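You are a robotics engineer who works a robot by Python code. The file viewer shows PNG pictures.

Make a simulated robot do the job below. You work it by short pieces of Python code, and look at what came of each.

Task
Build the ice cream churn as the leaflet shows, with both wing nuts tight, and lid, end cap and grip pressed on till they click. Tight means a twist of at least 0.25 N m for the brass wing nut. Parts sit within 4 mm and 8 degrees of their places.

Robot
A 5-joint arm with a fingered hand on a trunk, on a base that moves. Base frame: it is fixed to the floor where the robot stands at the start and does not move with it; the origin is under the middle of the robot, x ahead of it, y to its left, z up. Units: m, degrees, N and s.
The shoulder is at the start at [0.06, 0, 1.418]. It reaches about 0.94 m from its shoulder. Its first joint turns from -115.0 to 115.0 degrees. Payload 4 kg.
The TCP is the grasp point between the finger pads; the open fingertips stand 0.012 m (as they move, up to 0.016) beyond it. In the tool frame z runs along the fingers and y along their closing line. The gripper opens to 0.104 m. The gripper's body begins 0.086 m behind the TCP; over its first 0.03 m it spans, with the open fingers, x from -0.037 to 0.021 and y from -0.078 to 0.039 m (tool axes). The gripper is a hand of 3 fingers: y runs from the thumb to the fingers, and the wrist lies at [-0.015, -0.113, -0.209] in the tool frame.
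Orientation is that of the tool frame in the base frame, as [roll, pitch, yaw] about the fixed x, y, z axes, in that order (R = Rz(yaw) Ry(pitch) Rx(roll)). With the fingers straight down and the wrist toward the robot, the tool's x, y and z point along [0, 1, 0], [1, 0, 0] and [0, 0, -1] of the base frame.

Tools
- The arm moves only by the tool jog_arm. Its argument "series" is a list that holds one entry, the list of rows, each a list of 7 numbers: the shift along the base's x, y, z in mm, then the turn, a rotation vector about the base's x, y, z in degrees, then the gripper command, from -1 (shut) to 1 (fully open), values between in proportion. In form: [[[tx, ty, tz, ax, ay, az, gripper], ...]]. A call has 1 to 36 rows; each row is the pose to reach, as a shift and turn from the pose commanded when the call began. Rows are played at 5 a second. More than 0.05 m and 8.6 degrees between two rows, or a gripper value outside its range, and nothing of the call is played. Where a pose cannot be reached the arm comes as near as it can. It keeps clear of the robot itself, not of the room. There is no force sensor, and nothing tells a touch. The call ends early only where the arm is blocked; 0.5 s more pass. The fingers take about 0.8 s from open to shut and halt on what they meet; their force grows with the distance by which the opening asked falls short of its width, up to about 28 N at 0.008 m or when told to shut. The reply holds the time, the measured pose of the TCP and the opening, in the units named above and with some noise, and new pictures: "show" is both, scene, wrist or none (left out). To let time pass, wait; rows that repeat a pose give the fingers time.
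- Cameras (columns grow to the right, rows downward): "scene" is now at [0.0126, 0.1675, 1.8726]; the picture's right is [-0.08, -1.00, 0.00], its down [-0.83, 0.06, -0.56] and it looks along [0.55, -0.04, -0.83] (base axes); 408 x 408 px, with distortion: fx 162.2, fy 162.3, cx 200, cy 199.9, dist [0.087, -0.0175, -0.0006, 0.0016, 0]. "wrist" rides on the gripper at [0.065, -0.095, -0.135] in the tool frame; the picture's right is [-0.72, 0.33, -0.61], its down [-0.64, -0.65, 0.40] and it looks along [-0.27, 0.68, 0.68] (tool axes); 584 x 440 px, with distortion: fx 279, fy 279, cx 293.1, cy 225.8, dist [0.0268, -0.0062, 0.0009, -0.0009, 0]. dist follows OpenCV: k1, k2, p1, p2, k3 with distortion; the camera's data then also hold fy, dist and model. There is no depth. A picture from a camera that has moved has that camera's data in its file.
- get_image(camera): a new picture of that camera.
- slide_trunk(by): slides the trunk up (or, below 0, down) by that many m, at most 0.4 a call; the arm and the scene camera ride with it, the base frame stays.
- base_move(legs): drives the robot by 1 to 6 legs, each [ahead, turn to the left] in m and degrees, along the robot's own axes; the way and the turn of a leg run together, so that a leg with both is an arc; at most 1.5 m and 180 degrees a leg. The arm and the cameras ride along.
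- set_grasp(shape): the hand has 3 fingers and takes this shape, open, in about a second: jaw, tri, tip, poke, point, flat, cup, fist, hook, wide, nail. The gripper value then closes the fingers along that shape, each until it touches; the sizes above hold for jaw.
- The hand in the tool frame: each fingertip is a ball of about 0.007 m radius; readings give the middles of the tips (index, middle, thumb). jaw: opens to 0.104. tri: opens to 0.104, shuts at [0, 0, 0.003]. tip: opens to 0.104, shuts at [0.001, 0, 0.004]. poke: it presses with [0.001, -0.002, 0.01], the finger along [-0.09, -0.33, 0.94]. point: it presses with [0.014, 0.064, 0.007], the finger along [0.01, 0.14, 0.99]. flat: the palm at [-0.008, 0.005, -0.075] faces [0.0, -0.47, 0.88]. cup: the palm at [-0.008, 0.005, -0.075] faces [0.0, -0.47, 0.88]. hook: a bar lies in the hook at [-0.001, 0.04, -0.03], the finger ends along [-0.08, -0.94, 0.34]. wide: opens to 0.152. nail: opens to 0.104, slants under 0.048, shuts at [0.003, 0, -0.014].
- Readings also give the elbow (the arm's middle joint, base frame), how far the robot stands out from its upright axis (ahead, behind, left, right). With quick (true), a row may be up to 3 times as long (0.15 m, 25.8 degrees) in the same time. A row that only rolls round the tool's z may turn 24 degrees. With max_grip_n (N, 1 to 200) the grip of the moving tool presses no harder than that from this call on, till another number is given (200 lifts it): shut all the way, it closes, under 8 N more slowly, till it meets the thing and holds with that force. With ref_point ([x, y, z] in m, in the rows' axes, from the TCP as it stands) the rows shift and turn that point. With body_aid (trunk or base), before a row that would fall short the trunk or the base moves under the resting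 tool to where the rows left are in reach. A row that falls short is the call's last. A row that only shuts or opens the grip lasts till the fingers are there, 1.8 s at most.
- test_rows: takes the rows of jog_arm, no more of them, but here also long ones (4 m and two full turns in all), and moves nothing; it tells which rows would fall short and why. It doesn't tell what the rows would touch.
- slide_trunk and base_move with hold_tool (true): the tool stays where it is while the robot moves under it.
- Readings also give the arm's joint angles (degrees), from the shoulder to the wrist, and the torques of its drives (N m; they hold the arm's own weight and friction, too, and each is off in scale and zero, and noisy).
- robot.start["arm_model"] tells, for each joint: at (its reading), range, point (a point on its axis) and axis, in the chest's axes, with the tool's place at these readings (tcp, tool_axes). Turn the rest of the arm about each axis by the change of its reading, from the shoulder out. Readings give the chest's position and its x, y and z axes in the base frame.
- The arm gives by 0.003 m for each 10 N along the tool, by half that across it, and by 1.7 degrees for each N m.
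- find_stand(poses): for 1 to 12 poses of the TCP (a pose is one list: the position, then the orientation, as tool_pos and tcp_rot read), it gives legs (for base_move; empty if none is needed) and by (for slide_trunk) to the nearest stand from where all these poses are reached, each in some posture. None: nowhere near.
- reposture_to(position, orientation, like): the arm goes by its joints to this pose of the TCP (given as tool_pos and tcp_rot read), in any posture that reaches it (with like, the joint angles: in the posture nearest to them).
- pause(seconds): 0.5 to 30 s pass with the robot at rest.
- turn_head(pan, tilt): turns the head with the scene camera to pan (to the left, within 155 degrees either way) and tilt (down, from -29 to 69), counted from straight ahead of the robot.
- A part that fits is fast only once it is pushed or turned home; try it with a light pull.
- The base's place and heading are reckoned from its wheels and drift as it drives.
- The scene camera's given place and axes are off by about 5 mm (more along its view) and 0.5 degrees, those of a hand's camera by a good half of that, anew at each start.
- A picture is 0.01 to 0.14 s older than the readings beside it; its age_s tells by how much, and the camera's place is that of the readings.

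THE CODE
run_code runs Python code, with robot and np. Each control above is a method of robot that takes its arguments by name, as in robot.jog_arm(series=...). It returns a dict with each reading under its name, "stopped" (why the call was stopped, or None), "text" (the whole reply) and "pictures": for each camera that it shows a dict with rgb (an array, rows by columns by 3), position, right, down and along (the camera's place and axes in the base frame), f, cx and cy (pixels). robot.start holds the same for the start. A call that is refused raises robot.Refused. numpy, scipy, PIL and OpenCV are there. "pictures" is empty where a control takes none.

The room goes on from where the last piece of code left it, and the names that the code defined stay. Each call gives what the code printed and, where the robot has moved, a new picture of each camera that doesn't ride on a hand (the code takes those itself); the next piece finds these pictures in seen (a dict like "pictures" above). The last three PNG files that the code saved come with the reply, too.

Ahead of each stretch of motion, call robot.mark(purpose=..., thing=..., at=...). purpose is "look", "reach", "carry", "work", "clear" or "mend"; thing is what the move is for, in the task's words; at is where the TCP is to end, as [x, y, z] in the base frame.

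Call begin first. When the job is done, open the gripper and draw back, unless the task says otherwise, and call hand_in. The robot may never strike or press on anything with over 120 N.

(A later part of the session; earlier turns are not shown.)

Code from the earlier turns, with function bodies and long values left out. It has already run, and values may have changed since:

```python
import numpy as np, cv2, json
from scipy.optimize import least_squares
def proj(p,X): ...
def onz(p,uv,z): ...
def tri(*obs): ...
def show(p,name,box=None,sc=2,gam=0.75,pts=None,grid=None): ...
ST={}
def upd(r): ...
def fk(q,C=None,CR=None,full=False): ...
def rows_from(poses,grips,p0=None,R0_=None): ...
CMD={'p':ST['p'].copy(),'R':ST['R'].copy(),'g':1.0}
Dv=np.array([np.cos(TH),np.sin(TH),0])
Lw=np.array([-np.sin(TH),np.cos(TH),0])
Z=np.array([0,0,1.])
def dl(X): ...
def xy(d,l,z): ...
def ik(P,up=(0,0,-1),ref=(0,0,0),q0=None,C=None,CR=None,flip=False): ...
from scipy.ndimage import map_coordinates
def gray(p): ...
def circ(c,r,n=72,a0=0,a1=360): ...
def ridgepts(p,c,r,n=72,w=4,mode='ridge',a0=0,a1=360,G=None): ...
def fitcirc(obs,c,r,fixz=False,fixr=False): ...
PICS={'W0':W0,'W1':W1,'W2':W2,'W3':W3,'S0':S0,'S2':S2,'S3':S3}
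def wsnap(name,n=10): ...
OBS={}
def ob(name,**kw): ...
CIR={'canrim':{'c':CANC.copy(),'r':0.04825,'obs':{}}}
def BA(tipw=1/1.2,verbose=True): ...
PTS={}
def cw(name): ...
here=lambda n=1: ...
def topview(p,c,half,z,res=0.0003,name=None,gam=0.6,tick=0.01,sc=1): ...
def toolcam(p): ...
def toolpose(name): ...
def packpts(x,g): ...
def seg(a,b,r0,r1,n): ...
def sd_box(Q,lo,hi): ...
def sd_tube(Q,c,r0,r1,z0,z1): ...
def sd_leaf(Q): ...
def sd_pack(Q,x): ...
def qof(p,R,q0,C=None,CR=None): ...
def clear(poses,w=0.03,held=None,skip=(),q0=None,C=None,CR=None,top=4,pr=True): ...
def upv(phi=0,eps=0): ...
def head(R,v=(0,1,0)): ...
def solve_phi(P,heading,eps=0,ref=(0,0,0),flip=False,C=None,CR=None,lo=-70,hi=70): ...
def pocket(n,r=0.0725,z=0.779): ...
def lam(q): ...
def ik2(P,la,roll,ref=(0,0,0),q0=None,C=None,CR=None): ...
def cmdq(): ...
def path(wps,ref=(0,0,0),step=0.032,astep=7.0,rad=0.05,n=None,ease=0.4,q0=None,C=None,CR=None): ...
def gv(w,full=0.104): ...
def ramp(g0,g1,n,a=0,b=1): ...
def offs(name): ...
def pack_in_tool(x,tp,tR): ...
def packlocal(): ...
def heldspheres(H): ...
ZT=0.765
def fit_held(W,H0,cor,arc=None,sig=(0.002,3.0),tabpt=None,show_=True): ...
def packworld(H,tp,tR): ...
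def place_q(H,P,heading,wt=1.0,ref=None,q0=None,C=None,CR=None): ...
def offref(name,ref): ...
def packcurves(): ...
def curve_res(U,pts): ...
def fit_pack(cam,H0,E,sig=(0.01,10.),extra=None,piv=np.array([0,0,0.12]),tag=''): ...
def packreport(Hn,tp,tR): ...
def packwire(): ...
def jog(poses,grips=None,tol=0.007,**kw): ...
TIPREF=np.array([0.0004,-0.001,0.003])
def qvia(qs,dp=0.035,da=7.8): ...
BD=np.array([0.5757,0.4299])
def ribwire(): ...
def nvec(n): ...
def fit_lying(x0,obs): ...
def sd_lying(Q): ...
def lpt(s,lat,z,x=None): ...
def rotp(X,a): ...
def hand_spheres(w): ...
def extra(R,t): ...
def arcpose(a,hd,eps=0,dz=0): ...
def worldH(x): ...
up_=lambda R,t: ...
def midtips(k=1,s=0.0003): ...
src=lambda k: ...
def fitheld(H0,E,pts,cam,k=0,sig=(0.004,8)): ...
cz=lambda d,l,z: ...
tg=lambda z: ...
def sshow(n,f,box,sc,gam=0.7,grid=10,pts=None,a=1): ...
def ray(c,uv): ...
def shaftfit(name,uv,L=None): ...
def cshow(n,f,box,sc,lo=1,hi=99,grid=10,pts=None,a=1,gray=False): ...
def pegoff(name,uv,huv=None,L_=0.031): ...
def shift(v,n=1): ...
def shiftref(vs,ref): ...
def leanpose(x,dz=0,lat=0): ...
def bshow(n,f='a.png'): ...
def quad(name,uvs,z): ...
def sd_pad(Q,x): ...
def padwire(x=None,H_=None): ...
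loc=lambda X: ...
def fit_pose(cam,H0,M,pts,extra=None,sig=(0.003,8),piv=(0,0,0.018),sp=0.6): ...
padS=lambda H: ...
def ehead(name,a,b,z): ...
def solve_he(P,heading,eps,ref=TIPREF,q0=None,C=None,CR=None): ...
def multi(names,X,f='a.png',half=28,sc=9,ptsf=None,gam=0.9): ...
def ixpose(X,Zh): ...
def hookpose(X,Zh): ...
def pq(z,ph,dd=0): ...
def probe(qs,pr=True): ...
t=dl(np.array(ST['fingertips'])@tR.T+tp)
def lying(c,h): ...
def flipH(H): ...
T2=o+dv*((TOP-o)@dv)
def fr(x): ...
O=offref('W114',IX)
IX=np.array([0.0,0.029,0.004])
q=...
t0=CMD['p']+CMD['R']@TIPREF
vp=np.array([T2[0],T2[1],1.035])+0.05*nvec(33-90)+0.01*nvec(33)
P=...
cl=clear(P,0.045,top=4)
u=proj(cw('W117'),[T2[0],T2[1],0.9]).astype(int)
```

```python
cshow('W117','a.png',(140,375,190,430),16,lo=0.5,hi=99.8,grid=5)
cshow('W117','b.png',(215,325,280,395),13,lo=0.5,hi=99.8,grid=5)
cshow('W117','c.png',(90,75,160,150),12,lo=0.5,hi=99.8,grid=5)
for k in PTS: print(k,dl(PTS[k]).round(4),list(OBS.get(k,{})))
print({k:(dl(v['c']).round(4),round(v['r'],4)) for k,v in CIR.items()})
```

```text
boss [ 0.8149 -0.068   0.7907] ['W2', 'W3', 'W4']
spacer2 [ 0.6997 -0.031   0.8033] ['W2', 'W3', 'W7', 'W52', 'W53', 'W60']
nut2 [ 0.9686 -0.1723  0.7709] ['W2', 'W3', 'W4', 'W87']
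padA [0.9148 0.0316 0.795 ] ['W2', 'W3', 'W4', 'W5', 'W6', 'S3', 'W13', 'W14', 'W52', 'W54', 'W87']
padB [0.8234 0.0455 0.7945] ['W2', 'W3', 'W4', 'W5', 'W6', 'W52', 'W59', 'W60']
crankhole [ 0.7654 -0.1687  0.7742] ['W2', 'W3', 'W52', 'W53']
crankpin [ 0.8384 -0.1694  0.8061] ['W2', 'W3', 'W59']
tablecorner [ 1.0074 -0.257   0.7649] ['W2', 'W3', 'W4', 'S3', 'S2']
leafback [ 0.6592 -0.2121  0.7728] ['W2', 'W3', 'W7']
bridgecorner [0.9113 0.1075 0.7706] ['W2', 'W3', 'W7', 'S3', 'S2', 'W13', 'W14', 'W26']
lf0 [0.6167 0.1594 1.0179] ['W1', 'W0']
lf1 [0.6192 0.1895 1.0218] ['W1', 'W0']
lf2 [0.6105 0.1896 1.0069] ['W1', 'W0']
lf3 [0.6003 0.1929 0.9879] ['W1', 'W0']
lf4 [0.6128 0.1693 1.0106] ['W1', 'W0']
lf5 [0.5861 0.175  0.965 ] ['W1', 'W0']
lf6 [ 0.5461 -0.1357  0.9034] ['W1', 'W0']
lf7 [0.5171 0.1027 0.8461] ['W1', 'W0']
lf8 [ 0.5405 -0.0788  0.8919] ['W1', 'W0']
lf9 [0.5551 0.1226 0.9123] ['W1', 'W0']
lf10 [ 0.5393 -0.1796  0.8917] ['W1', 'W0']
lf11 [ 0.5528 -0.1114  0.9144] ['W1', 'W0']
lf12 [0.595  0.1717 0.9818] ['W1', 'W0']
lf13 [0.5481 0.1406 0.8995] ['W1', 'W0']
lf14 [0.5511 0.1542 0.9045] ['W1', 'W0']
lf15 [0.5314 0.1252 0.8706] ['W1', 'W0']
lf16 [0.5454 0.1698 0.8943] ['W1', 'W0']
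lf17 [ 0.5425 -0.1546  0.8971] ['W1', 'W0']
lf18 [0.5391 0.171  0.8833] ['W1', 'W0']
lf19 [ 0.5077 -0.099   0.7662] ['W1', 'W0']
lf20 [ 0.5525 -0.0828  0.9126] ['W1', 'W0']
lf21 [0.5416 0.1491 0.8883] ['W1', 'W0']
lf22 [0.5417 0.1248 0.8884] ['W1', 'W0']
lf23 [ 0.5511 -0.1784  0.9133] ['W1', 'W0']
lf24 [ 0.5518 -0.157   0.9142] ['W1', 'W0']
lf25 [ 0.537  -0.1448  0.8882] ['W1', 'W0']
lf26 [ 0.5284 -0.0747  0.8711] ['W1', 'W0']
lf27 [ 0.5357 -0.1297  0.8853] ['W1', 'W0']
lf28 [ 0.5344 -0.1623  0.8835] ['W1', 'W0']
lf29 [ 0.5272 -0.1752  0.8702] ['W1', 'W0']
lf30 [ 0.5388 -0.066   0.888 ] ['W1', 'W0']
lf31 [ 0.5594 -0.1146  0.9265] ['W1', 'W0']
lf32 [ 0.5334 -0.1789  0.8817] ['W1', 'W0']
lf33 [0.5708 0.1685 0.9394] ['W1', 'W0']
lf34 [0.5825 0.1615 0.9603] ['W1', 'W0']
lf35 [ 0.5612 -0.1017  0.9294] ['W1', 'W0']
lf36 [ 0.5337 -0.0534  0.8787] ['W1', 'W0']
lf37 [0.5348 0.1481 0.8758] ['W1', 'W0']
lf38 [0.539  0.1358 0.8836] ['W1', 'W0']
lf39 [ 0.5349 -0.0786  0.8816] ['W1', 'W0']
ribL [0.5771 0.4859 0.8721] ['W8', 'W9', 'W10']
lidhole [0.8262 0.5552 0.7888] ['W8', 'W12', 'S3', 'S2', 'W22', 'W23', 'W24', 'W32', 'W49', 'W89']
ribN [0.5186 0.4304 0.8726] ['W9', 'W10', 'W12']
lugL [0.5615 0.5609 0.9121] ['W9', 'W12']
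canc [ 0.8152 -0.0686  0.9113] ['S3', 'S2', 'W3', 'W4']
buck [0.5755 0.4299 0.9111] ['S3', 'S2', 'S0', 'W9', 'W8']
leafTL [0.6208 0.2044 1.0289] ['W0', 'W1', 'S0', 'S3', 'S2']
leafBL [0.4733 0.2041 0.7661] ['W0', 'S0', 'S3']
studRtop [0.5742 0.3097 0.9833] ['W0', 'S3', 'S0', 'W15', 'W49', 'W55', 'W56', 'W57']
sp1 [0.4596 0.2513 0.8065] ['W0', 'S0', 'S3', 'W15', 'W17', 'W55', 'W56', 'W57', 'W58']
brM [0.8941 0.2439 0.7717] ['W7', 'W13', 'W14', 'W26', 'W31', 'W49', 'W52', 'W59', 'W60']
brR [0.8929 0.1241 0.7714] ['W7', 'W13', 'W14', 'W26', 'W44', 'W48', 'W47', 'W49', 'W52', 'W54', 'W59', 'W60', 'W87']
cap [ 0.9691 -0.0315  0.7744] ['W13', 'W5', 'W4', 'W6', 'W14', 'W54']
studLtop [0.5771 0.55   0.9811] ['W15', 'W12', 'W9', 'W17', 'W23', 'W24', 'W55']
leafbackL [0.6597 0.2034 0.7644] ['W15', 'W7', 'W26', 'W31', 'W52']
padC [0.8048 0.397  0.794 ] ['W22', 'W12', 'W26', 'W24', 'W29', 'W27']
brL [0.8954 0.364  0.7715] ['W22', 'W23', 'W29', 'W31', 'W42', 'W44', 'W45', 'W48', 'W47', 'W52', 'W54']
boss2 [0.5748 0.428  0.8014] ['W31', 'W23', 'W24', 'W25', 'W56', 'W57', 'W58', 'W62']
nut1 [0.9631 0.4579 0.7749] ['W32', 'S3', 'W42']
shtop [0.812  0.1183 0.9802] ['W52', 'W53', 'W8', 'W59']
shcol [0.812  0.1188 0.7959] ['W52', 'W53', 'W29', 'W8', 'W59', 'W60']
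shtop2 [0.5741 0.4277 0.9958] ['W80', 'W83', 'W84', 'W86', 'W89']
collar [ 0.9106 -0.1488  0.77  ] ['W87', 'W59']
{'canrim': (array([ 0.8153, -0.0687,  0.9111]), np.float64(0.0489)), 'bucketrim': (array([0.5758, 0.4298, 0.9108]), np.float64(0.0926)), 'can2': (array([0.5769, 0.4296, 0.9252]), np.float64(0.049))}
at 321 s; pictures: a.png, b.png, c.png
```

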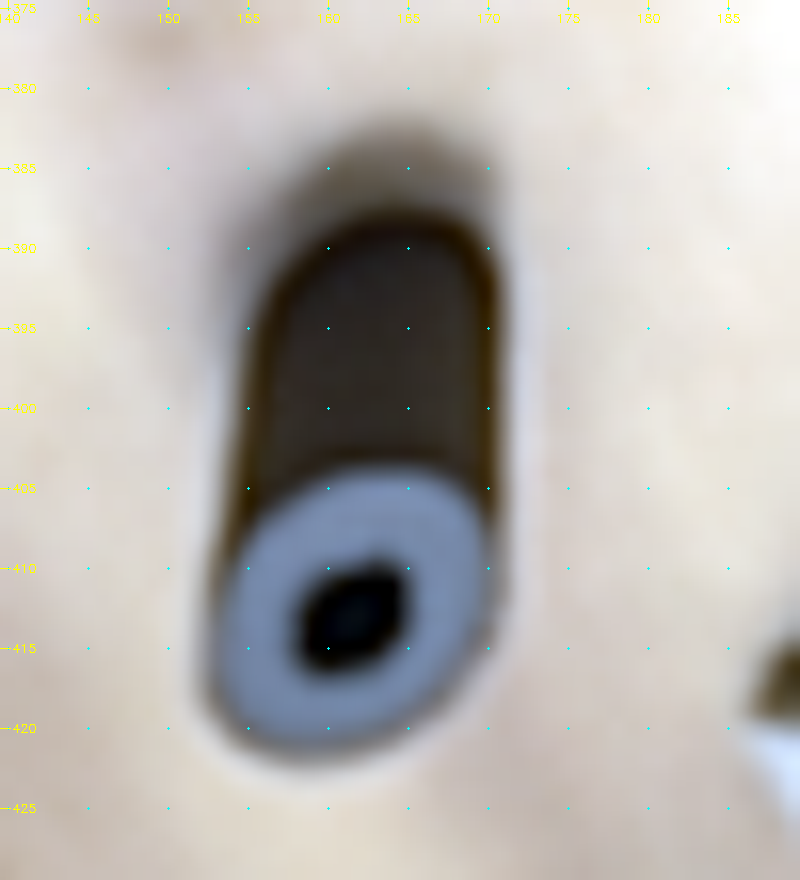

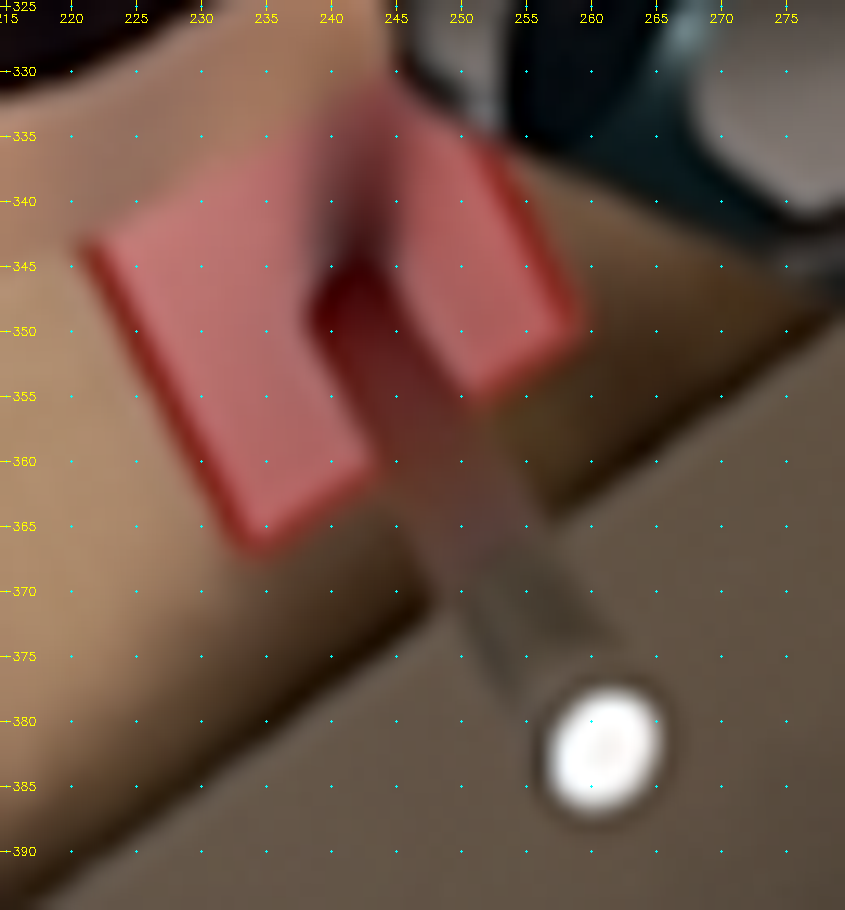

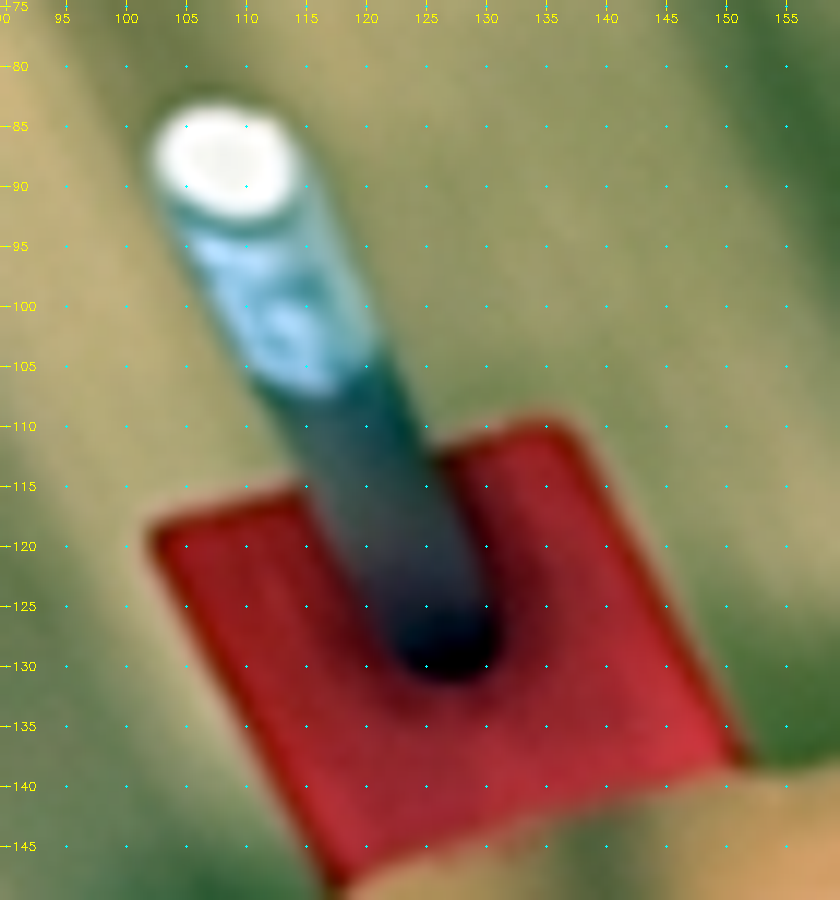

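```python
ob('sp1',W117=(161.3,413));ob('studRtop',W117=(261,382.3));ob('studLtop',W117=(108.3,87.8))
ob('shtop3',W117=(192.3,250),W111=(256,231.3),W112=(252.5,265.3))
cshow('W111','a.png',(270,100,315,135),20,lo=0.5,hi=99.8,grid=5,pts=proj(cw('W111'),[PTS['studLtop']]))
multi(['W117'],PTS['lidhole'],'b.png',half=22,sc=12)
multi(['W117'],PTS['nut1'],'c.png',half=22,sc=12)
p=cw('W117')
for nm,z,r0,mode in(('sp1',0.8065,0.0105,'down'),('sp1',0.8065,0.0042,'up'),('studRtop',0.983,0.003,'down'),('studLtop',0.983,0.003,'down')):
    c=onz(p,OBS[nm]['W117'],z);U=ridgepts(p,c,r0,36,w=2.5,mode=mode);cc,rr,e=fitcirc([(p,U)],c,r0,fixz=True);print(nm,dl(cc).round(4),round(rr*2e3,1),round(e,2))
```

```text
sp1 [0.4597 0.2521 0.8065] 18.1 0.15
sp1 [0.4591 0.2505 0.8065] 8.0 0.04
studRtop [0.5748 0.3085 0.983 ] 6.2 0.04
studLtop [0.5789 0.5496 0.983 ] 6.1 0.08
at 321 s; pictures: a.png, b.png, c.png
```

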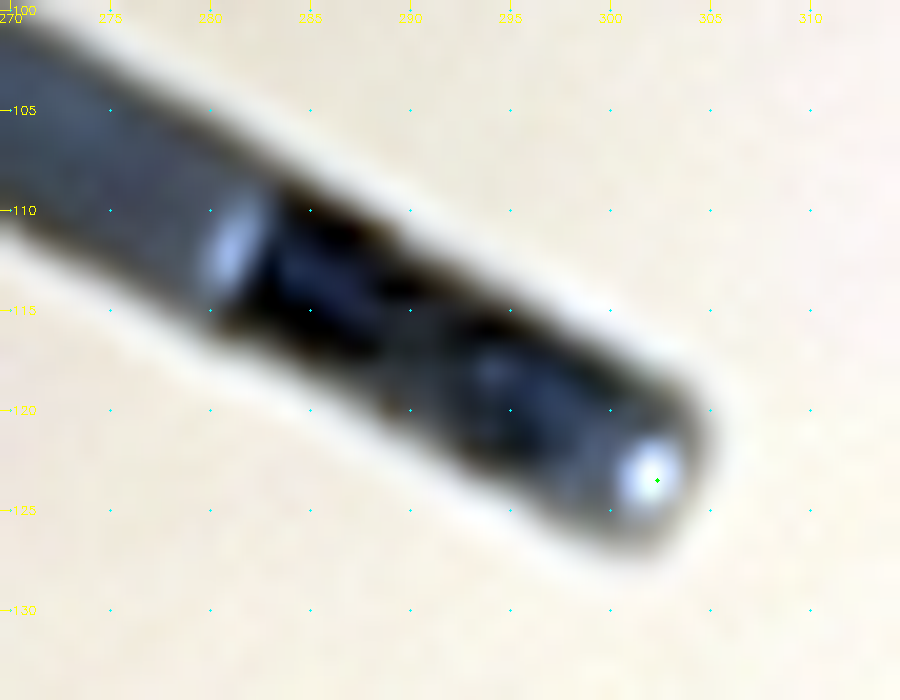

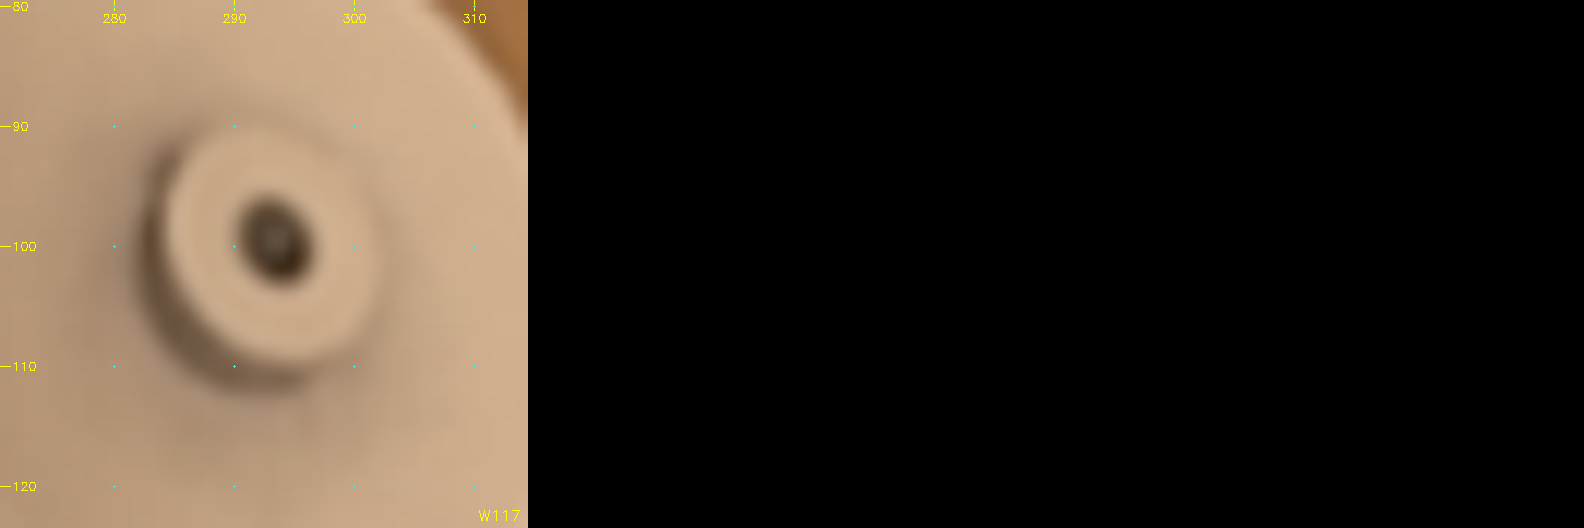

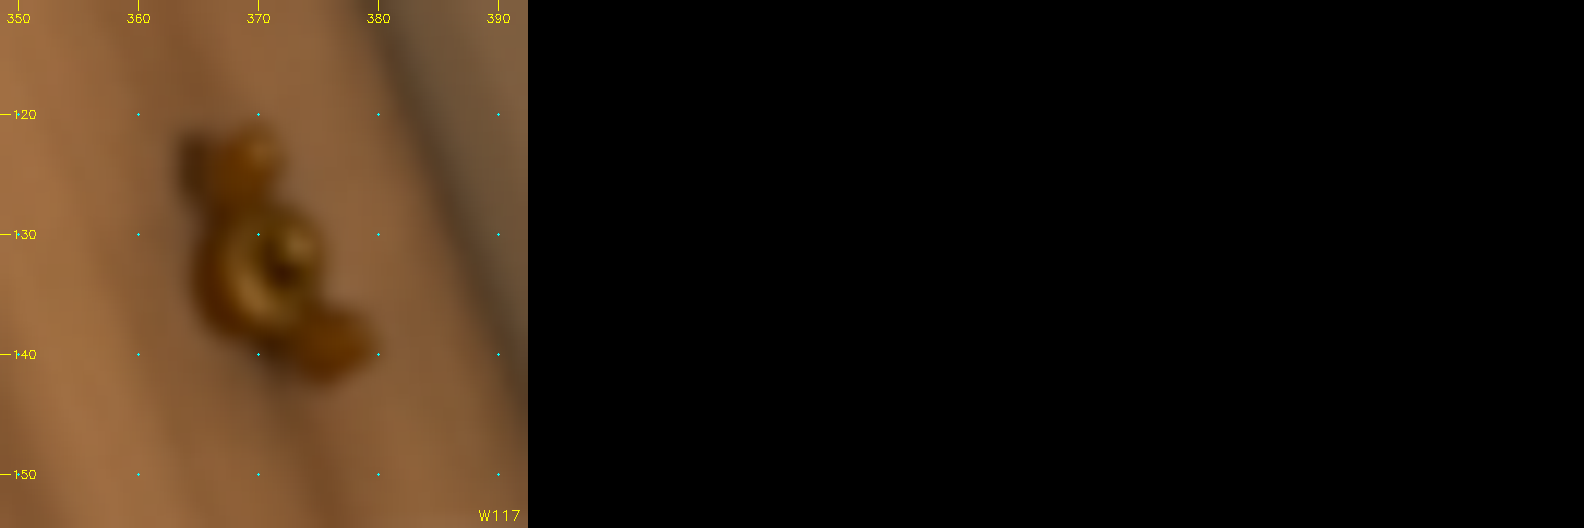

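```python
ob('studLtop',W111=(303.7,123.7));ob('lidhole',W117=(293.4,99.6));ob('nut1',W117=(372,131.8))
import time;t_=time.time();BA();print(time.time()-t_)
for k in('sp1','studRtop','studLtop','shtop3','lidhole','spacer2','nut1'): print(k,dl(PTS[k]).round(4))
ST['shape']='jaw'
JREF=np.array([-0.001,0,0.003])
s1=PTS['sp1']*[1,1,0]+[0,0,0.796]
for fl in(0,1,-1):
  for ep in(0,10,18):
    for ph in(0,-10,10) :
        q,e=ik(s1,upv(ph,ep),JREF,flip=fl)
        if e>1e-3: continue
        print(fl,ep,ph,q.round(0),round(lam(q)),end=' ');clear([fk(q)],0.04,q0=q,top=2,skip=('spacer1','table'));print('     ',probe([[q[0],60,110,5,q[4]*0.5],q]))
ST['shape']='tip'
```

```text
rms 0.8774941078180214 mount [ 0.8968  0.937  -3.7515] [-0.2053  0.5187  0.2655] sd [0.3282 0.2842 0.443 ] [0.0517 0.0486 0.0452]
scene [2.0772 2.1998 3.4353] [-0.172  -0.1413  0.0158] stn {0: array([ 0.0041, -0.0017, -0.0124]), 1: array([0., 0., 0.])} tipres [-0.7856  1.1088  0.1507  0.5007  0.9836 -2.3495  0.1265 -0.589 ]
29.92202663421631
sp1 [0.4585 0.2509 0.8057]
studRtop [0.5738 0.3096 0.9832]
studLtop [0.5775 0.5499 0.9813]
shtop3 [0.5747 0.4281 0.9937]
lidhole [0.8249 0.5555 0.7908]
spacer2 [ 0.6996 -0.031   0.8032]
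nut1 [0.9641 0.4588 0.7737]
0 0 0 [ -6. 102. 127. -86.   0.] 37 clear: [('leaflet', 29, 0, [-0.012, 0.043, -0.035]), ('lugs', 67, 0, [0.007, 0.033, -0.065])]
      OK
0 0 -10 [ -9. 102. 127. -87. -16.] 38 clear: [('leaflet', 41, 0, [-0.012, 0.032, -0.01]), ('bucket', 56, 0, [0.007, 0.043, -0.035])]
      OK
0 0 10 [ -3. 104. 126. -88.  16.] 38 clear: [('leaflet', 14, 0, [-0.012, 0.043, -0.035]), ('lugs', 79, 0, [0.007, 0.033, -0.065])]
      OK
0 10 0 [ -6.  95. 128. -70.   0.] 27 clear: [('leaflet', 28, 0, [-0.012, 0.043, -0.035]), ('lugs', 57, 0, [0.007, 0.028, -0.08])]
      OK
0 10 -10 [-10.  95. 128. -72. -21.] 28 clear: [('leaflet', 44, 0, [-0.012, 0.032, -0.01]), ('bucket', 47, 0, [-0.006, 0.014, -0.1])]
      OK
0 10 10 [ -2.  97. 128. -74.  21.] 28 clear: [('leaflet', 7, 0, [-0.012, 0.043, -0.035]), ('leafribs', 74, 0, [-0.006, 0.014, -0.1])]
      OK
0 18 0 [ -6.  90. 127. -56.   0.] 19 clear: [('leaflet', 27, 0, [-0.012, 0.038, -0.05]), ('lugs', 46, 0, [-0.006, 0.014, -0.1])]
      OK
0 18 -10 [-11.  91. 128. -59. -28.] 21 clear: [('bucket', 35, 0, [-0.006, 0.014, -0.1]), ('lugs', 44, 0, [-0.006, 0.014, -0.1])]
      OK
0 18 10 [ -18.   84.  116.    1. -152.] -21 clear: [('studR', 29, 0, [-0.015, -0.113, -0.209]), ('leaflet', 39, 0, [0.0, -0.032, -0.01])]
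      OK
1 0 -10 [-11.  86. 105.  28. 164.] -38 clear: [('leaflet', -9, 0, [0.068, -0.103, -0.143]), ('studR', -8, 0, [-0.015, -0.113, -0.209])]
      OK
1 10 -10 [-10.  84. 113.  12. 159.] -28 clear: [('leaflet', -20, 0, [0.068, -0.103, -0.143]), ('studR', 21, 0, [-0.015, -0.113, -0.209])]
      OK
1 18 -10 [ -8.  84. 118.  -1. 152.] -21 clear: [('leaflet', -2, 0, [0.068, -0.103, -0.143]), ('studR', 49, 0, [-0.015, -0.113, -0.209])]
      OK
-1 0 10 [ -17.   87.  103.   28. -164.] -38 clear: [('studR', -30, 0, [-0.015, -0.113, -0.209]), ('leaflet', -8, 0, [0.068, -0.103, -0.143])]
      OK
-1 10 10 [ -17.   84.  111.   13. -159.] -28 clear: [('studR', 2, 0, [-0.015, -0.113, -0.209]), ('leaflet', 24, 0, [0.068, -0.103, -0.143])]
      OK
-1 18 10 [ -18.   84.  116.    1. -152.] -21 clear: [('studR', 29, 0, [-0.015, -0.113, -0.209]), ('leaflet', 39, 0, [0.0, -0.032, -0.01])]
      OK
at 321 s; pictures: scene
```

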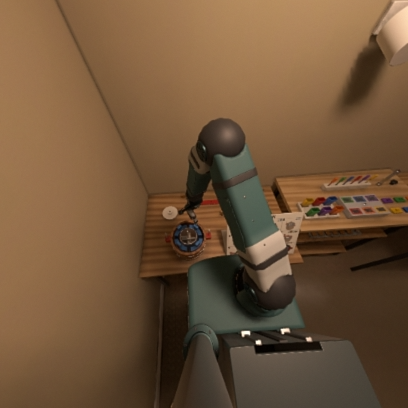

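```python
JREF=np.array([-0.002,0.0005,0.003])
s1=PTS['sp1']*[1,1,0]
O=np.array([0.001,-0.002,-0.001])
q1,e=ik(s1+[0,0,0.828]-O,upv(0,0),JREF);print(q1,lam(q1))
ST['shape']='jaw'
P=path([(xy(0.535,0.30,1.03),10,0),(xy(0.47,0.265,0.92),27,0),(s1+[0,0,0.86]-O,lam(q1),q1[4]),(s1+[0,0,0.828]-O,lam(q1),q1[4])],ref=JREF,rad=0.06,step=0.035)
print(len(P));cl=clear(P,0.07,top=5);t=robot.test_rows(series=[rows_from(P,1)])['text'];print(t[:200])
if cl>0.008 and t.startswith('every'):
    robot.mark(purpose='reach',thing='spacer',at=list(map(float,s1+[0,0,0.799])))
    r=upd(robot.set_grasp(shape='jaw'));CMD['g']=1.0;print(ST['fingertips'])
    jog(P,ramp(1.0,gv(0.04),len(P),0,0.5));print(ST['fingertips'])
    W=wsnap('W118',16)
    cshow('W118','a.png',(200,190,350,340),7,lo=0.5,hi=99.8,pts=proj(cw('W118'),[PTS['sp1']]))
```

```text
[ -6.3703  97.2911 133.3939 -87.6897   0.0076] 37.004748028146764
Traceback (most recent call last):
  File "code226", line 6, in <module>
    P=path([(xy(0.535,0.30,1.03),10,0),(xy(0.47,0.265,0.92),27,0),(s1+[0,0,0.86]-O,lam(q1),q1[4]),(s1+[0,0,0.828]-O,lam(q1),q1[4])],ref=JREF,rad=0.06,step=0.035)
  File "code33", line 29, in path
    qq,e=ik2(X[:3],X[3]/k,X[4]/k,ref,qq,C,CR);assert e<3e-4,('ik',e,qq,dl(X[:3]));out.append(fk(qq,C,CR))
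                                                     ^^^^^^
AssertionError: ('ik', np.float64(0.005054643951440295), array([-12.7029,  49.3676, 147.    , -33.8444,   0.    ]), array([0.5064, 0.2846, 0.9816]))
at 321 s; pictures: none, as the robot has not moved
```

```python
for wp in ([(xy(0.57,0.285,1.035),8,0),(xy(0.50,0.258,0.925),19,0),(s1+[0,0,0.862]-O+0.004*Dv,34,0),(s1+[0,0,0.828]-O,lam(q1),q1[4])],
           [(xy(0.56,0.28,1.035),6,0),(xy(0.49,0.258,0.925),16,0),(s1+[0,0,0.862]-O+0.004*Dv,32,0),(s1+[0,0,0.828]-O,lam(q1),q1[4])]):
    try:
        P=path(wp,ref=JREF,rad=0.06,step=0.035)
    except AssertionError as e: print(e);continue
    print(len(P),max(qof(*p_,cmdq())[2] for p_ in P));cl=clear(P,0.04,top=5);t=robot.test_rows(series=[rows_from(P,1)])['text'];print(t[:200])
    if cl>0.008 and t.startswith('every'): break
```

```text
10 143.78953244094404
clear: [('studR', 12, 4, [0.007, 0.038, -0.022]), ('lugs', 33, 6, [0.007, 0.043, -0.035]), ('spacer1', 33, 9, [-0.012, 0.032, -0.01]), ('leaflet', 39, 9, [-0.012, 0.032, -0.01]), ('bucket', 54, 6, [0.007, 0.038, -0.022])]
every row is in reach
fingertips at the last pose, as now bent (base frame): [[0.535, 0.126, 0.826], [0.5, 0.122, 0.877], [0.476, 0.135, 0.827]]
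at 321 s; pictures: scene
```

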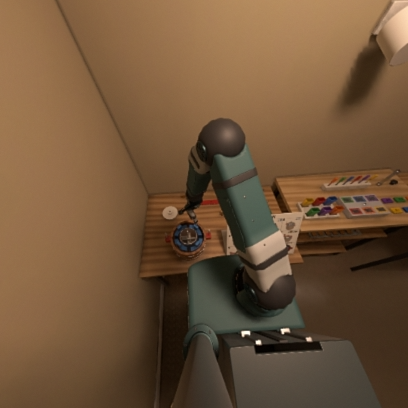

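```python
P=path([(xy(0.555,0.268,1.045),7,0),(xy(0.495,0.252,0.925),18,0),(s1+[0,0,0.862]-O+0.004*Dv,34,0),(s1+[0,0,0.828]-O,lam(q1),q1[4])],ref=JREF,rad=0.05,step=0.033)
print(len(P),max(qof(*p_,cmdq())[2] for p_ in P));cl=clear(P,0.04,top=5);c2=clear(P[:3],0.104,top=2);t=robot.test_rows(series=[rows_from(P,1)])['text'];print(t[:100])
assert cl>0.015 and c2>0.005 and t.startswith('every')
robot.mark(purpose='reach',thing='spacer',at=list(map(float,s1+[0,0,0.799])))
r=upd(robot.set_grasp(shape='jaw'));CMD['g']=1.0;print(ST['fingertips'])
jog(P,ramp(1.0,gv(0.04),len(P),0,0.2),max_grip_n=200);print(ST['fingertips'])
W=wsnap('W118',16)
cshow('W118','a.png',(200,190,350,340),7,lo=0.5,hi=99.8,pts=proj(cw('W118'),[PTS['sp1']]))
```

```text
11 144.2596055465883
clear: [('studR', 25, 5, [0.007, 0.043, -0.035]), ('spacer1', 33, 10, [-0.012, 0.032, -0.01]), ('lugs', 38, 7, [0.007, 0.043, -0.035]), ('leaflet', 39, 10, [-0.012, 0.032, -0.01]), ('bucket', 59, 7, [0.007, 0.043, -0.035])]
clear: [('studR', 61, 2, [-0.012, 0.06, -0.01]), ('pack2', 72, 0, [-0.012, 0.06, -0.01])]
every row is in reach
fingertips at the last pose, as now bent (base frame): [[0.535, 0.126, 0.826],
[[0.0062, 0.0584, 0.0029], [-0.0109, 0.0543, 0.0047], [0.0004, -0.0579, 0.0021]]
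t 324.3 dl [0.4563 0.2528 0.8296] err [-0.5 -1.7 -2.4] [-0.4 -0.1 -0.2] w 0.0385 q [ -5.6  97.6 133.1 -87.8  -0.5] tq [  0.92 -11.1    4.09  -0.6   -0.09] zc 1.3748
[[0.0066, 0.027, 0.004], [-0.0107, 0.0275, 0.0043], [0.0, -0.0279, 0.0026]]
W118 vs cmd: read [-0.5 -1.7 -2.4] [-0.43 -0.13 -0.19] cam [-0.  -1.9 -1.2] [-0.36 -0.14 -0.19] fk [-0.6 -2.9 -1.7] [-0.32 -0.05 -0.37]
at 324 s; pictures: scene, a.png
```

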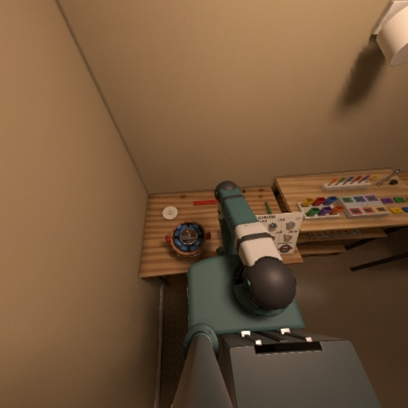

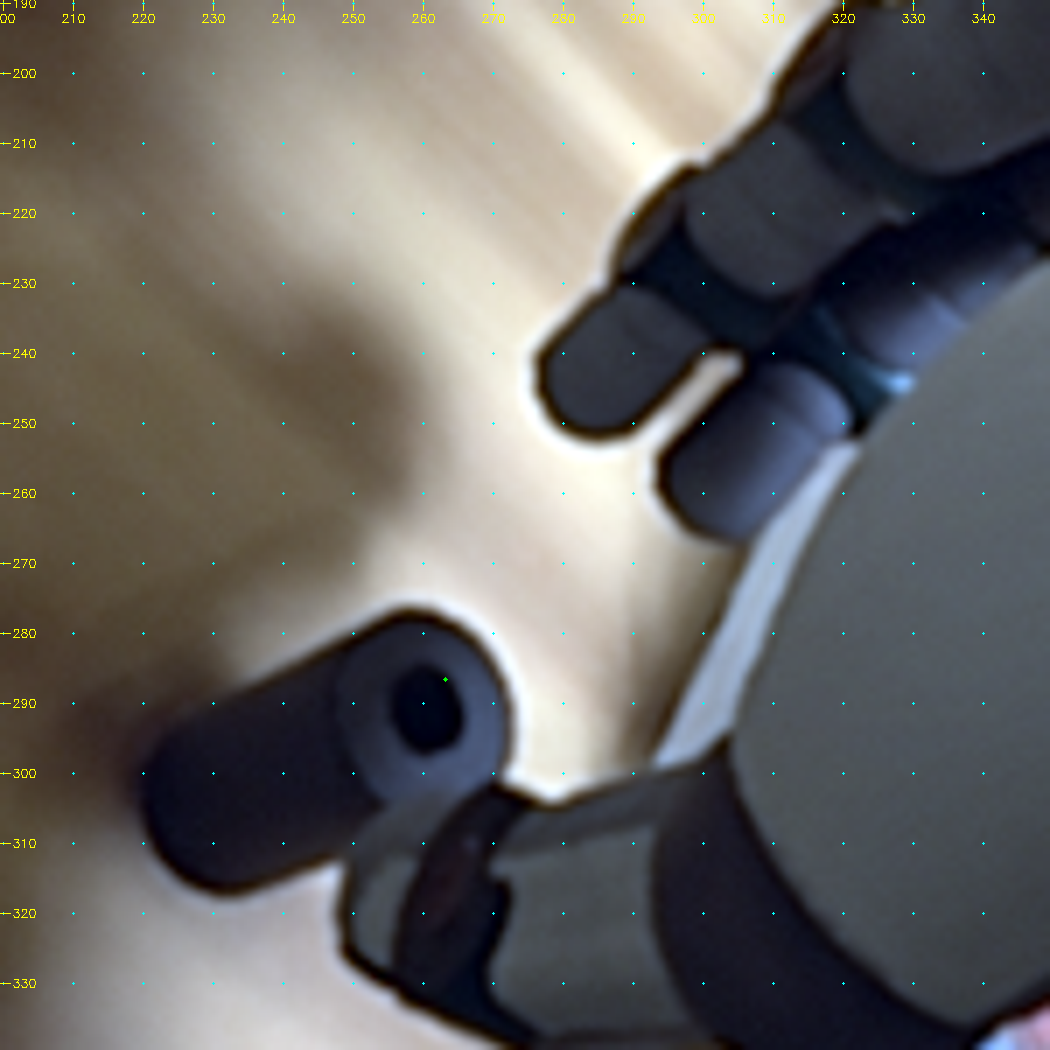

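```python
from scipy.spatial import ConvexHull
def cyl_out(cam,c0,ax,r,h,n=90):
    ax=ax/np.linalg.norm(ax);a=np.cross(ax,[1,0,0.01]);a/=np.linalg.norm(a);b=np.cross(ax,a);t=np.linspace(0,2*np.pi,n,endpoint=False)
    ring=r*(np.outer(np.cos(t),a)+np.outer(np.sin(t),b));U=proj(cam,np.vstack([c0+ring,c0+ax*h+ring]));return U
def hulldist(U,E):
    H=ConvexHull(U);return (E@H.equations[:,:2].T+H.equations[:,2]).max(1)
def edgepts(cam,U,keep,w=4,sign=1,step=1.5,G=None):
    G=gray(cam) if G is None else G;H=ConvexHull(U);V=U[H.vertices];V=np.vstack([V,V[:1]]);S=np.r_[0,np.cumsum(np.linalg.norm(np.diff(V,axis=0),axis=1))];out=[];s=np.arange(-w,w+.01,.1)
    f=lambda t:np.array([np.interp(t%S[-1],S,V[:,0]),np.interp(t%S[-1],S,V[:,1])])
    for t in np.arange(0,S[-1],step):
        u=f(t)
        if not keep(u): continue
        tt=f(t+1)-f(t-1);tt/=np.linalg.norm(tt);nn=np.array([tt[1],-tt[0]])
        prof=np.mean([map_coordinates(G,((u+k*tt)[::-1,None]+nn[::-1,None]*s),order=3,mode='nearest',prefilter=False) for k in(-.7,0,.7)],0);v=np.gradient(prof);v=np.abs(v) if sign==0 else sign*v;i=np.argmax(v[3:-3])+3
        if 3<i<len(s)-4: out.append(u+nn*s[i])
    return np.array(out)
p=cw('W118');x=np.r_[onz(p,(260.3,290.8),0.8057)[:2],0.0097,0.0407]
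keep=lambda u:not(u[0]>244 and u[1]>298)
for it in range(2):
    E=edgepts(p,cyl_out(p,np.r_[x[:2],ZT],Z,x[2],x[3]),keep)
    s=least_squares(lambda x:np.r_[hulldist(cyl_out(p,np.r_[x[:2],ZT],Z,x[2],x[3]),E),(proj(p,np.r_[x[:2],ZT+x[3]])-(260.3,290.8))*2],x,x_scale=1e-3,loss='soft_l1',f_scale=0.3);x=s.x
    print(dl(np.r_[x[:2],ZT]).round(4),x[2:].round(4),np.median(np.abs(s.fun)))
cshow('W118','a.png',(210,265,290,325),12,lo=0.5,hi=99.8,pts=cyl_out(p,np.r_[x[:2],ZT],Z,x[2],x[3],36))
tp,tR=toolpose('W118');print(dl(tp+tR@JREF))
```

```text
[0.454  0.2511 0.765 ] [0.0104 0.0414] 0.0941676293204523
[0.454  0.2511 0.765 ] [0.0104 0.0414] 0.09979265016079353
[0.4575 0.2508 0.8278]
at 324 s; pictures: a.png
```

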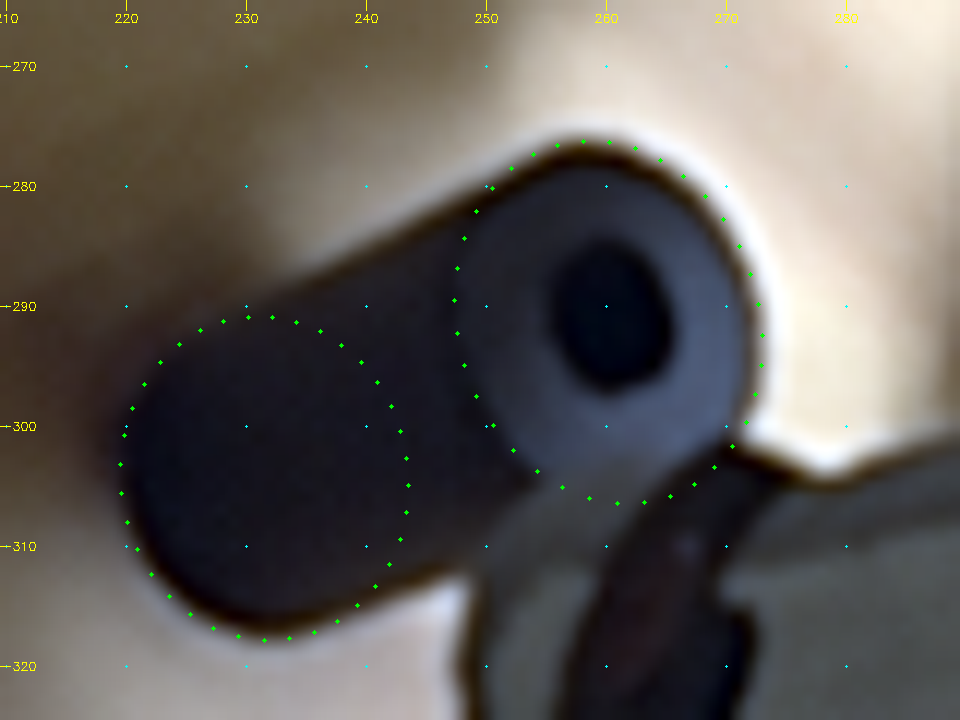

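```python
tc=toolcam(PICS['W118']);print(proj(tc,np.array(ST['fingertips'])))
pts=np.vstack([circ(xy(BD[0],BD[1],0.9108),0.0926,36),[PTS['leafBL'],PTS['studRtop'],PTS['leafbackL']],[xy(0.42,l,ZT) for l in np.arange(0.1,0.5,0.02)]])
show(PICS['W118'],'w.png',sc=2,gam=0.6,pts=proj(p,pts))
print(OBS['sp1'])
for k,uv in OBS['sp1'].items(): print(k,dl(cw(k)['position']).round(3),dl(onz(cw(k),uv,0.806)).round(4))
```

```text
[[284.7028 242.7471]
 [302.0658 257.1602]
 [262.2016 316.0662]]
{'W0': array([142.3, 240.8]), 'S0': array([200.3, 224.8]), 'S3': array([222.3, 251. ]), 'W15': array([212.5, 185. ]), 'W17': array([247., 173.]), 'W55': array([246. , 198.3]), 'W56': array([166. , 220.3]), 'W57': array([180.7, 213. ]), 'W58': array([222. , 183.5]), 'W117': array([161.3, 413. ])}
W0 [0.168 0.137 1.036] [0.4583 0.2508 0.806 ]
S0 [-0.026  0.171  1.868] [0.4595 0.2526 0.806 ]
S3 [0.22  0.388 1.669] [0.4602 0.2509 0.806 ]
W15 [0.755 0.491 1.234] [0.46   0.2515 0.806 ]
W17 [0.758 0.483 1.184] [0.4597 0.2515 0.806 ]
W55 [0.817 0.347 1.223] [0.4583 0.2516 0.806 ]
W56 [0.649 0.388 1.217] [0.4584 0.2511 0.806 ]
W57 [0.65  0.377 1.162] [0.4587 0.2513 0.806 ]
W58 [0.652 0.38  1.061] [0.4587 0.2504 0.806 ]
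W117 [0.57  0.442 1.202] [0.458  0.2511 0.806 ]
at 324 s; pictures: w.png
```

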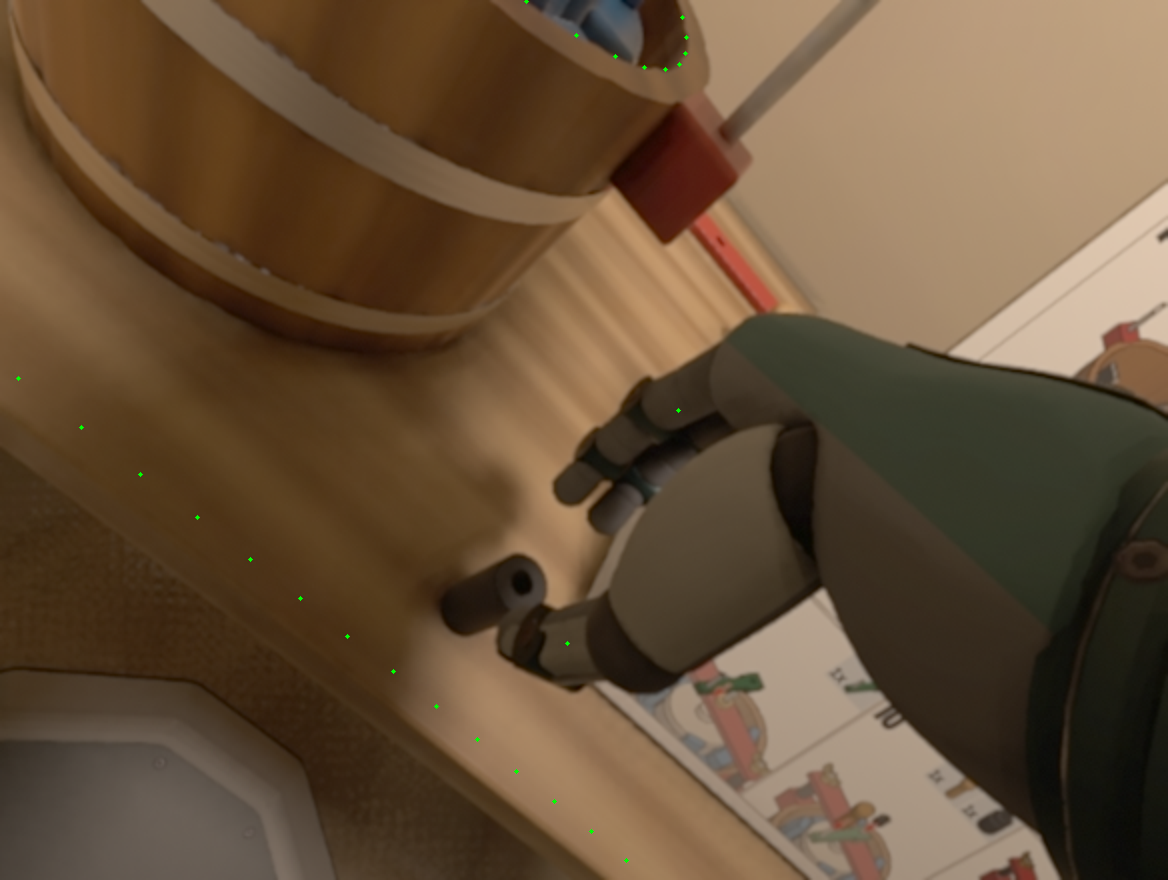

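```python
cshow('W118','a.png',(290,330,420,440),8,lo=0.5,hi=99.8,pts=proj(p,[xy(0.4733,l,0.766) for l in np.arange(0.1,0.21,0.01)]))
cshow('W118','b.png',(300,35,400,160),8,lo=0.5,hi=99.8,pts=proj(p,[PTS['brL'],PTS['brM']]+[[*PTS['studRtop'][:2],z] for z in(0.91,0.92,0.93)]))
print(dl(p['position']))
cshow('W117','c.png',(150,380,260,440),9,lo=0.5,hi=99.8,pts=proj(cw('W117'),[xy(0.4733,l,0.766) for l in np.arange(0.18,0.21,0.008)]+[xy(0.4585,0.251,ZT),xy(0.454,0.251,ZT)]))
```

```text
[0.353  0.3093 0.9678]
at 324 s; pictures: a.png, b.png, c.png
```

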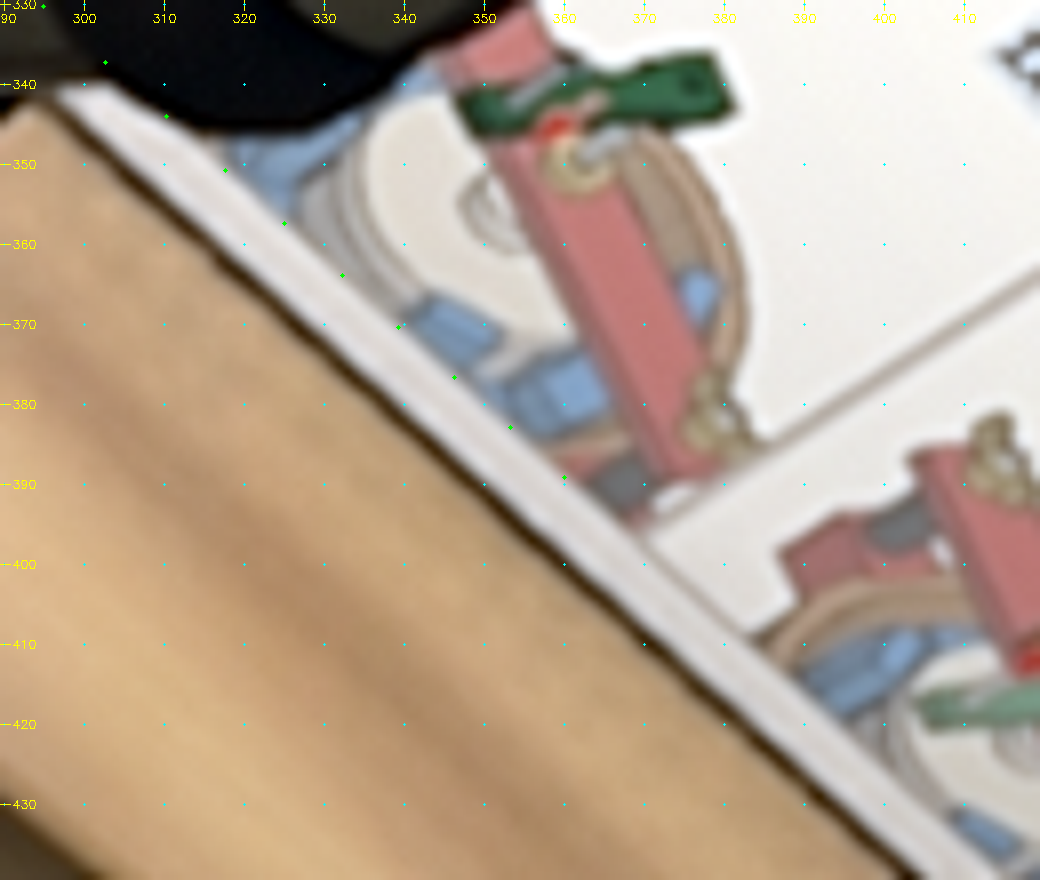

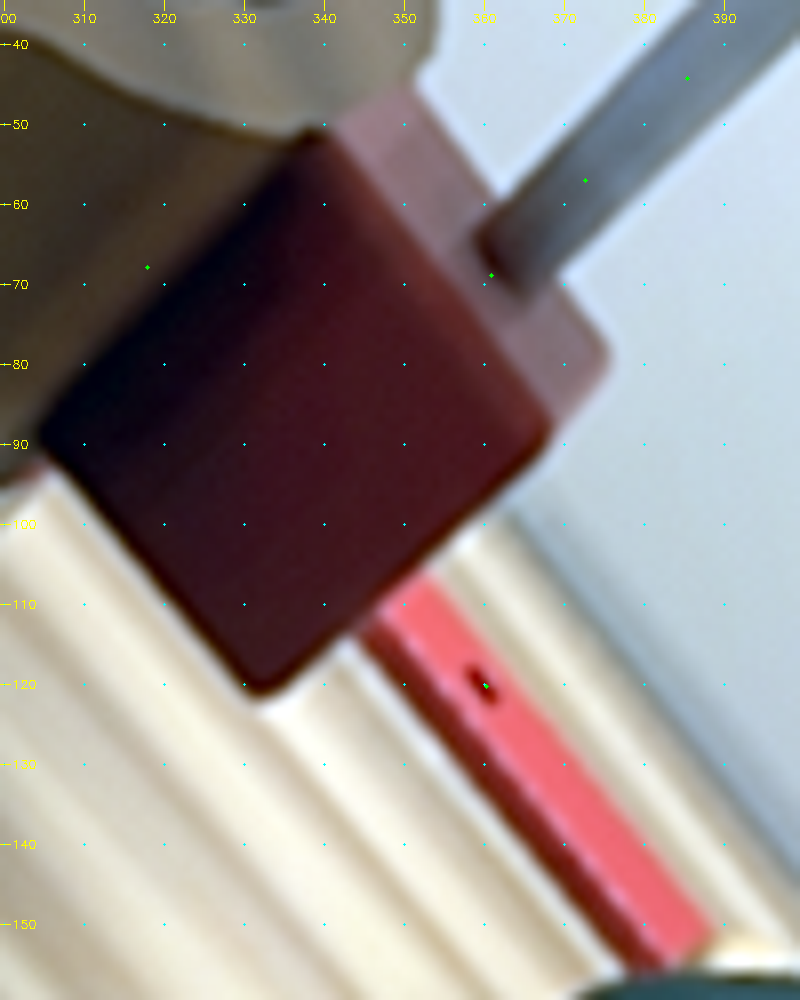

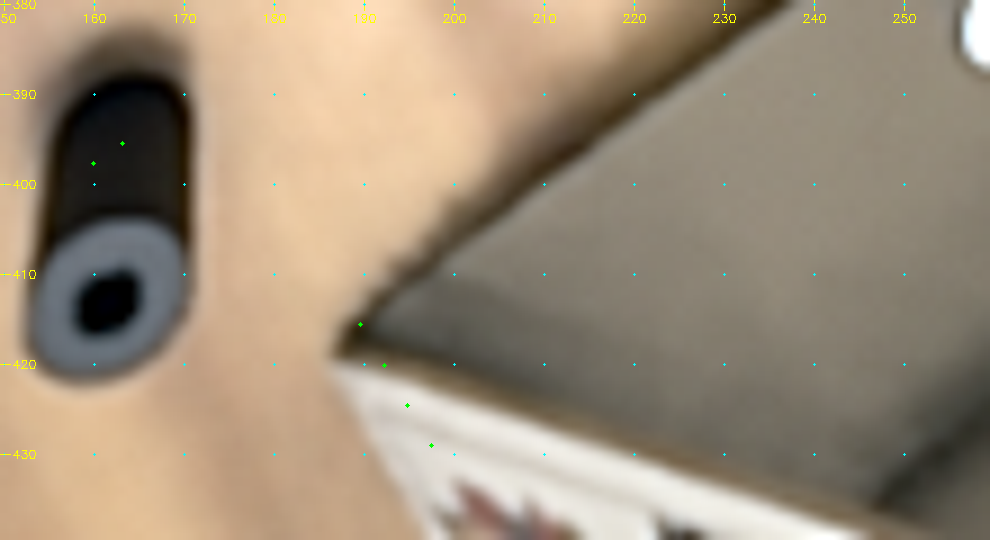

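```python
for z in(0.765,0.768):
    print([dl(onz(cw('W117'),u,z)).round(4) for u in((186.5,419),(196,437))],[dl(onz(p,u,z)).round(4) for u in((296,341.5),(400,436))])
print(ST['robot x, y, heading'],ST['C'],ST['CR'].round(4),PICS['W117']['C'],PICS['W117']['CR'].round(4))
print(tri((cw('W117'),(161.3,413)),(p,(260.3,290.8))), dl(tri((cw('W117'),(161.3,413)),(p,(260.3,290.8)))[0]))
```

```text
[array([0.4679, 0.202 , 0.765 ]), array([0.4668, 0.1709, 0.765 ])] [array([0.4665, 0.1841, 0.765 ]), array([0.4654, 0.0353, 0.765 ])]
[array([0.4686, 0.2036, 0.768 ]), array([0.4675, 0.1728, 0.768 ])] [array([0.4648, 0.1859, 0.768 ]), array([0.4637, 0.0394, 0.768 ])]
[0.2497, 0.1667, -15.3] [0.2531 0.1647 1.3748] [[ 0.9633  0.2685  0.0001]
 [-0.2685  0.9633  0.0001]
 [ 0.     -0.0001  1.    ]] [0.2532 0.1647 1.3749] [[ 0.9633  0.2685  0.0001]
 [-0.2685  0.9633  0.0001]
 [-0.0001 -0.0001  1.    ]]
(array([0.5048, 0.1272, 0.802 ]), array([0.0003, 0.0003])) [0.4569 0.2495 0.802 ]
at 324 s; pictures: none, as the robot has not moved
```

```python
O=offref('W118',JREF);print(O)
g=xy(0.4558,0.2511,0.7965)
q2,e=ik(g-O,upv(0,0),JREF,q0=cmdq())
P=path([(g-O+[0,0,0.018],lam(q2),q2[4]),(g-O,lam(q2),q2[4])],ref=JREF,n=3,rad=0.008)
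jog(P,ramp(gv(0.04),gv(0.032),3,0.3,1))
W=wsnap('W119',10)
jog(here(1),-1.0,max_grip_n=8);print(ST['fingertips'])
W=wsnap('W120',16)
cshow('W119','a.png',(210,210,330,330),8,lo=0.5,hi=99.8)
cshow('W120','b.png',(210,210,330,330),8,lo=0.5,hi=99.8)
```

```text
[-0.     -0.0019 -0.0012]
t 325.4 dl [0.4561 0.2524 0.7993] err [ 0.8 -2.7 -1.4] [-0.3 -0.1 -0.3] w 0.0294 q [ -5.8 102.1 127.2 -86.4  -0.4] tq [  0.21 -10.88   4.42  -0.6   -0.05] zc 1.3749
W119 vs cmd: read [ 0.8 -2.7 -1.4] [-0.33 -0.15 -0.34] cam [ 1.  -3.4 -1.4] [-0.34 -0.19 -0.32] fk [-0.1 -2.7 -2. ] [-0.25 -0.06 -0.39]
t 326.9 dl [0.4562 0.2526 0.7993] err [ 0.9 -2.6 -1.4] [-0.3 -0.1 -0.3] w 0.0106 q [ -5.8 102.  127.2 -86.4  -0.4] tq [  0.59 -10.71   4.32  -0.6   -0.06] zc 1.3749
[[0.0068, 0.0115, 0.0039], [-0.0107, 0.0137, 0.0039], [0.0, -0.0156, 0.003]]
W120 vs cmd: read [ 0.9 -2.6 -1.4] [-0.33 -0.15 -0.34] cam [ 1.1 -3.3 -1.4] [-0.34 -0.19 -0.31] fk [ 0.8 -3.  -1.7] [-0.27 -0.15 -0.39]
at 327 s; pictures: scene, a.png, b.png
```

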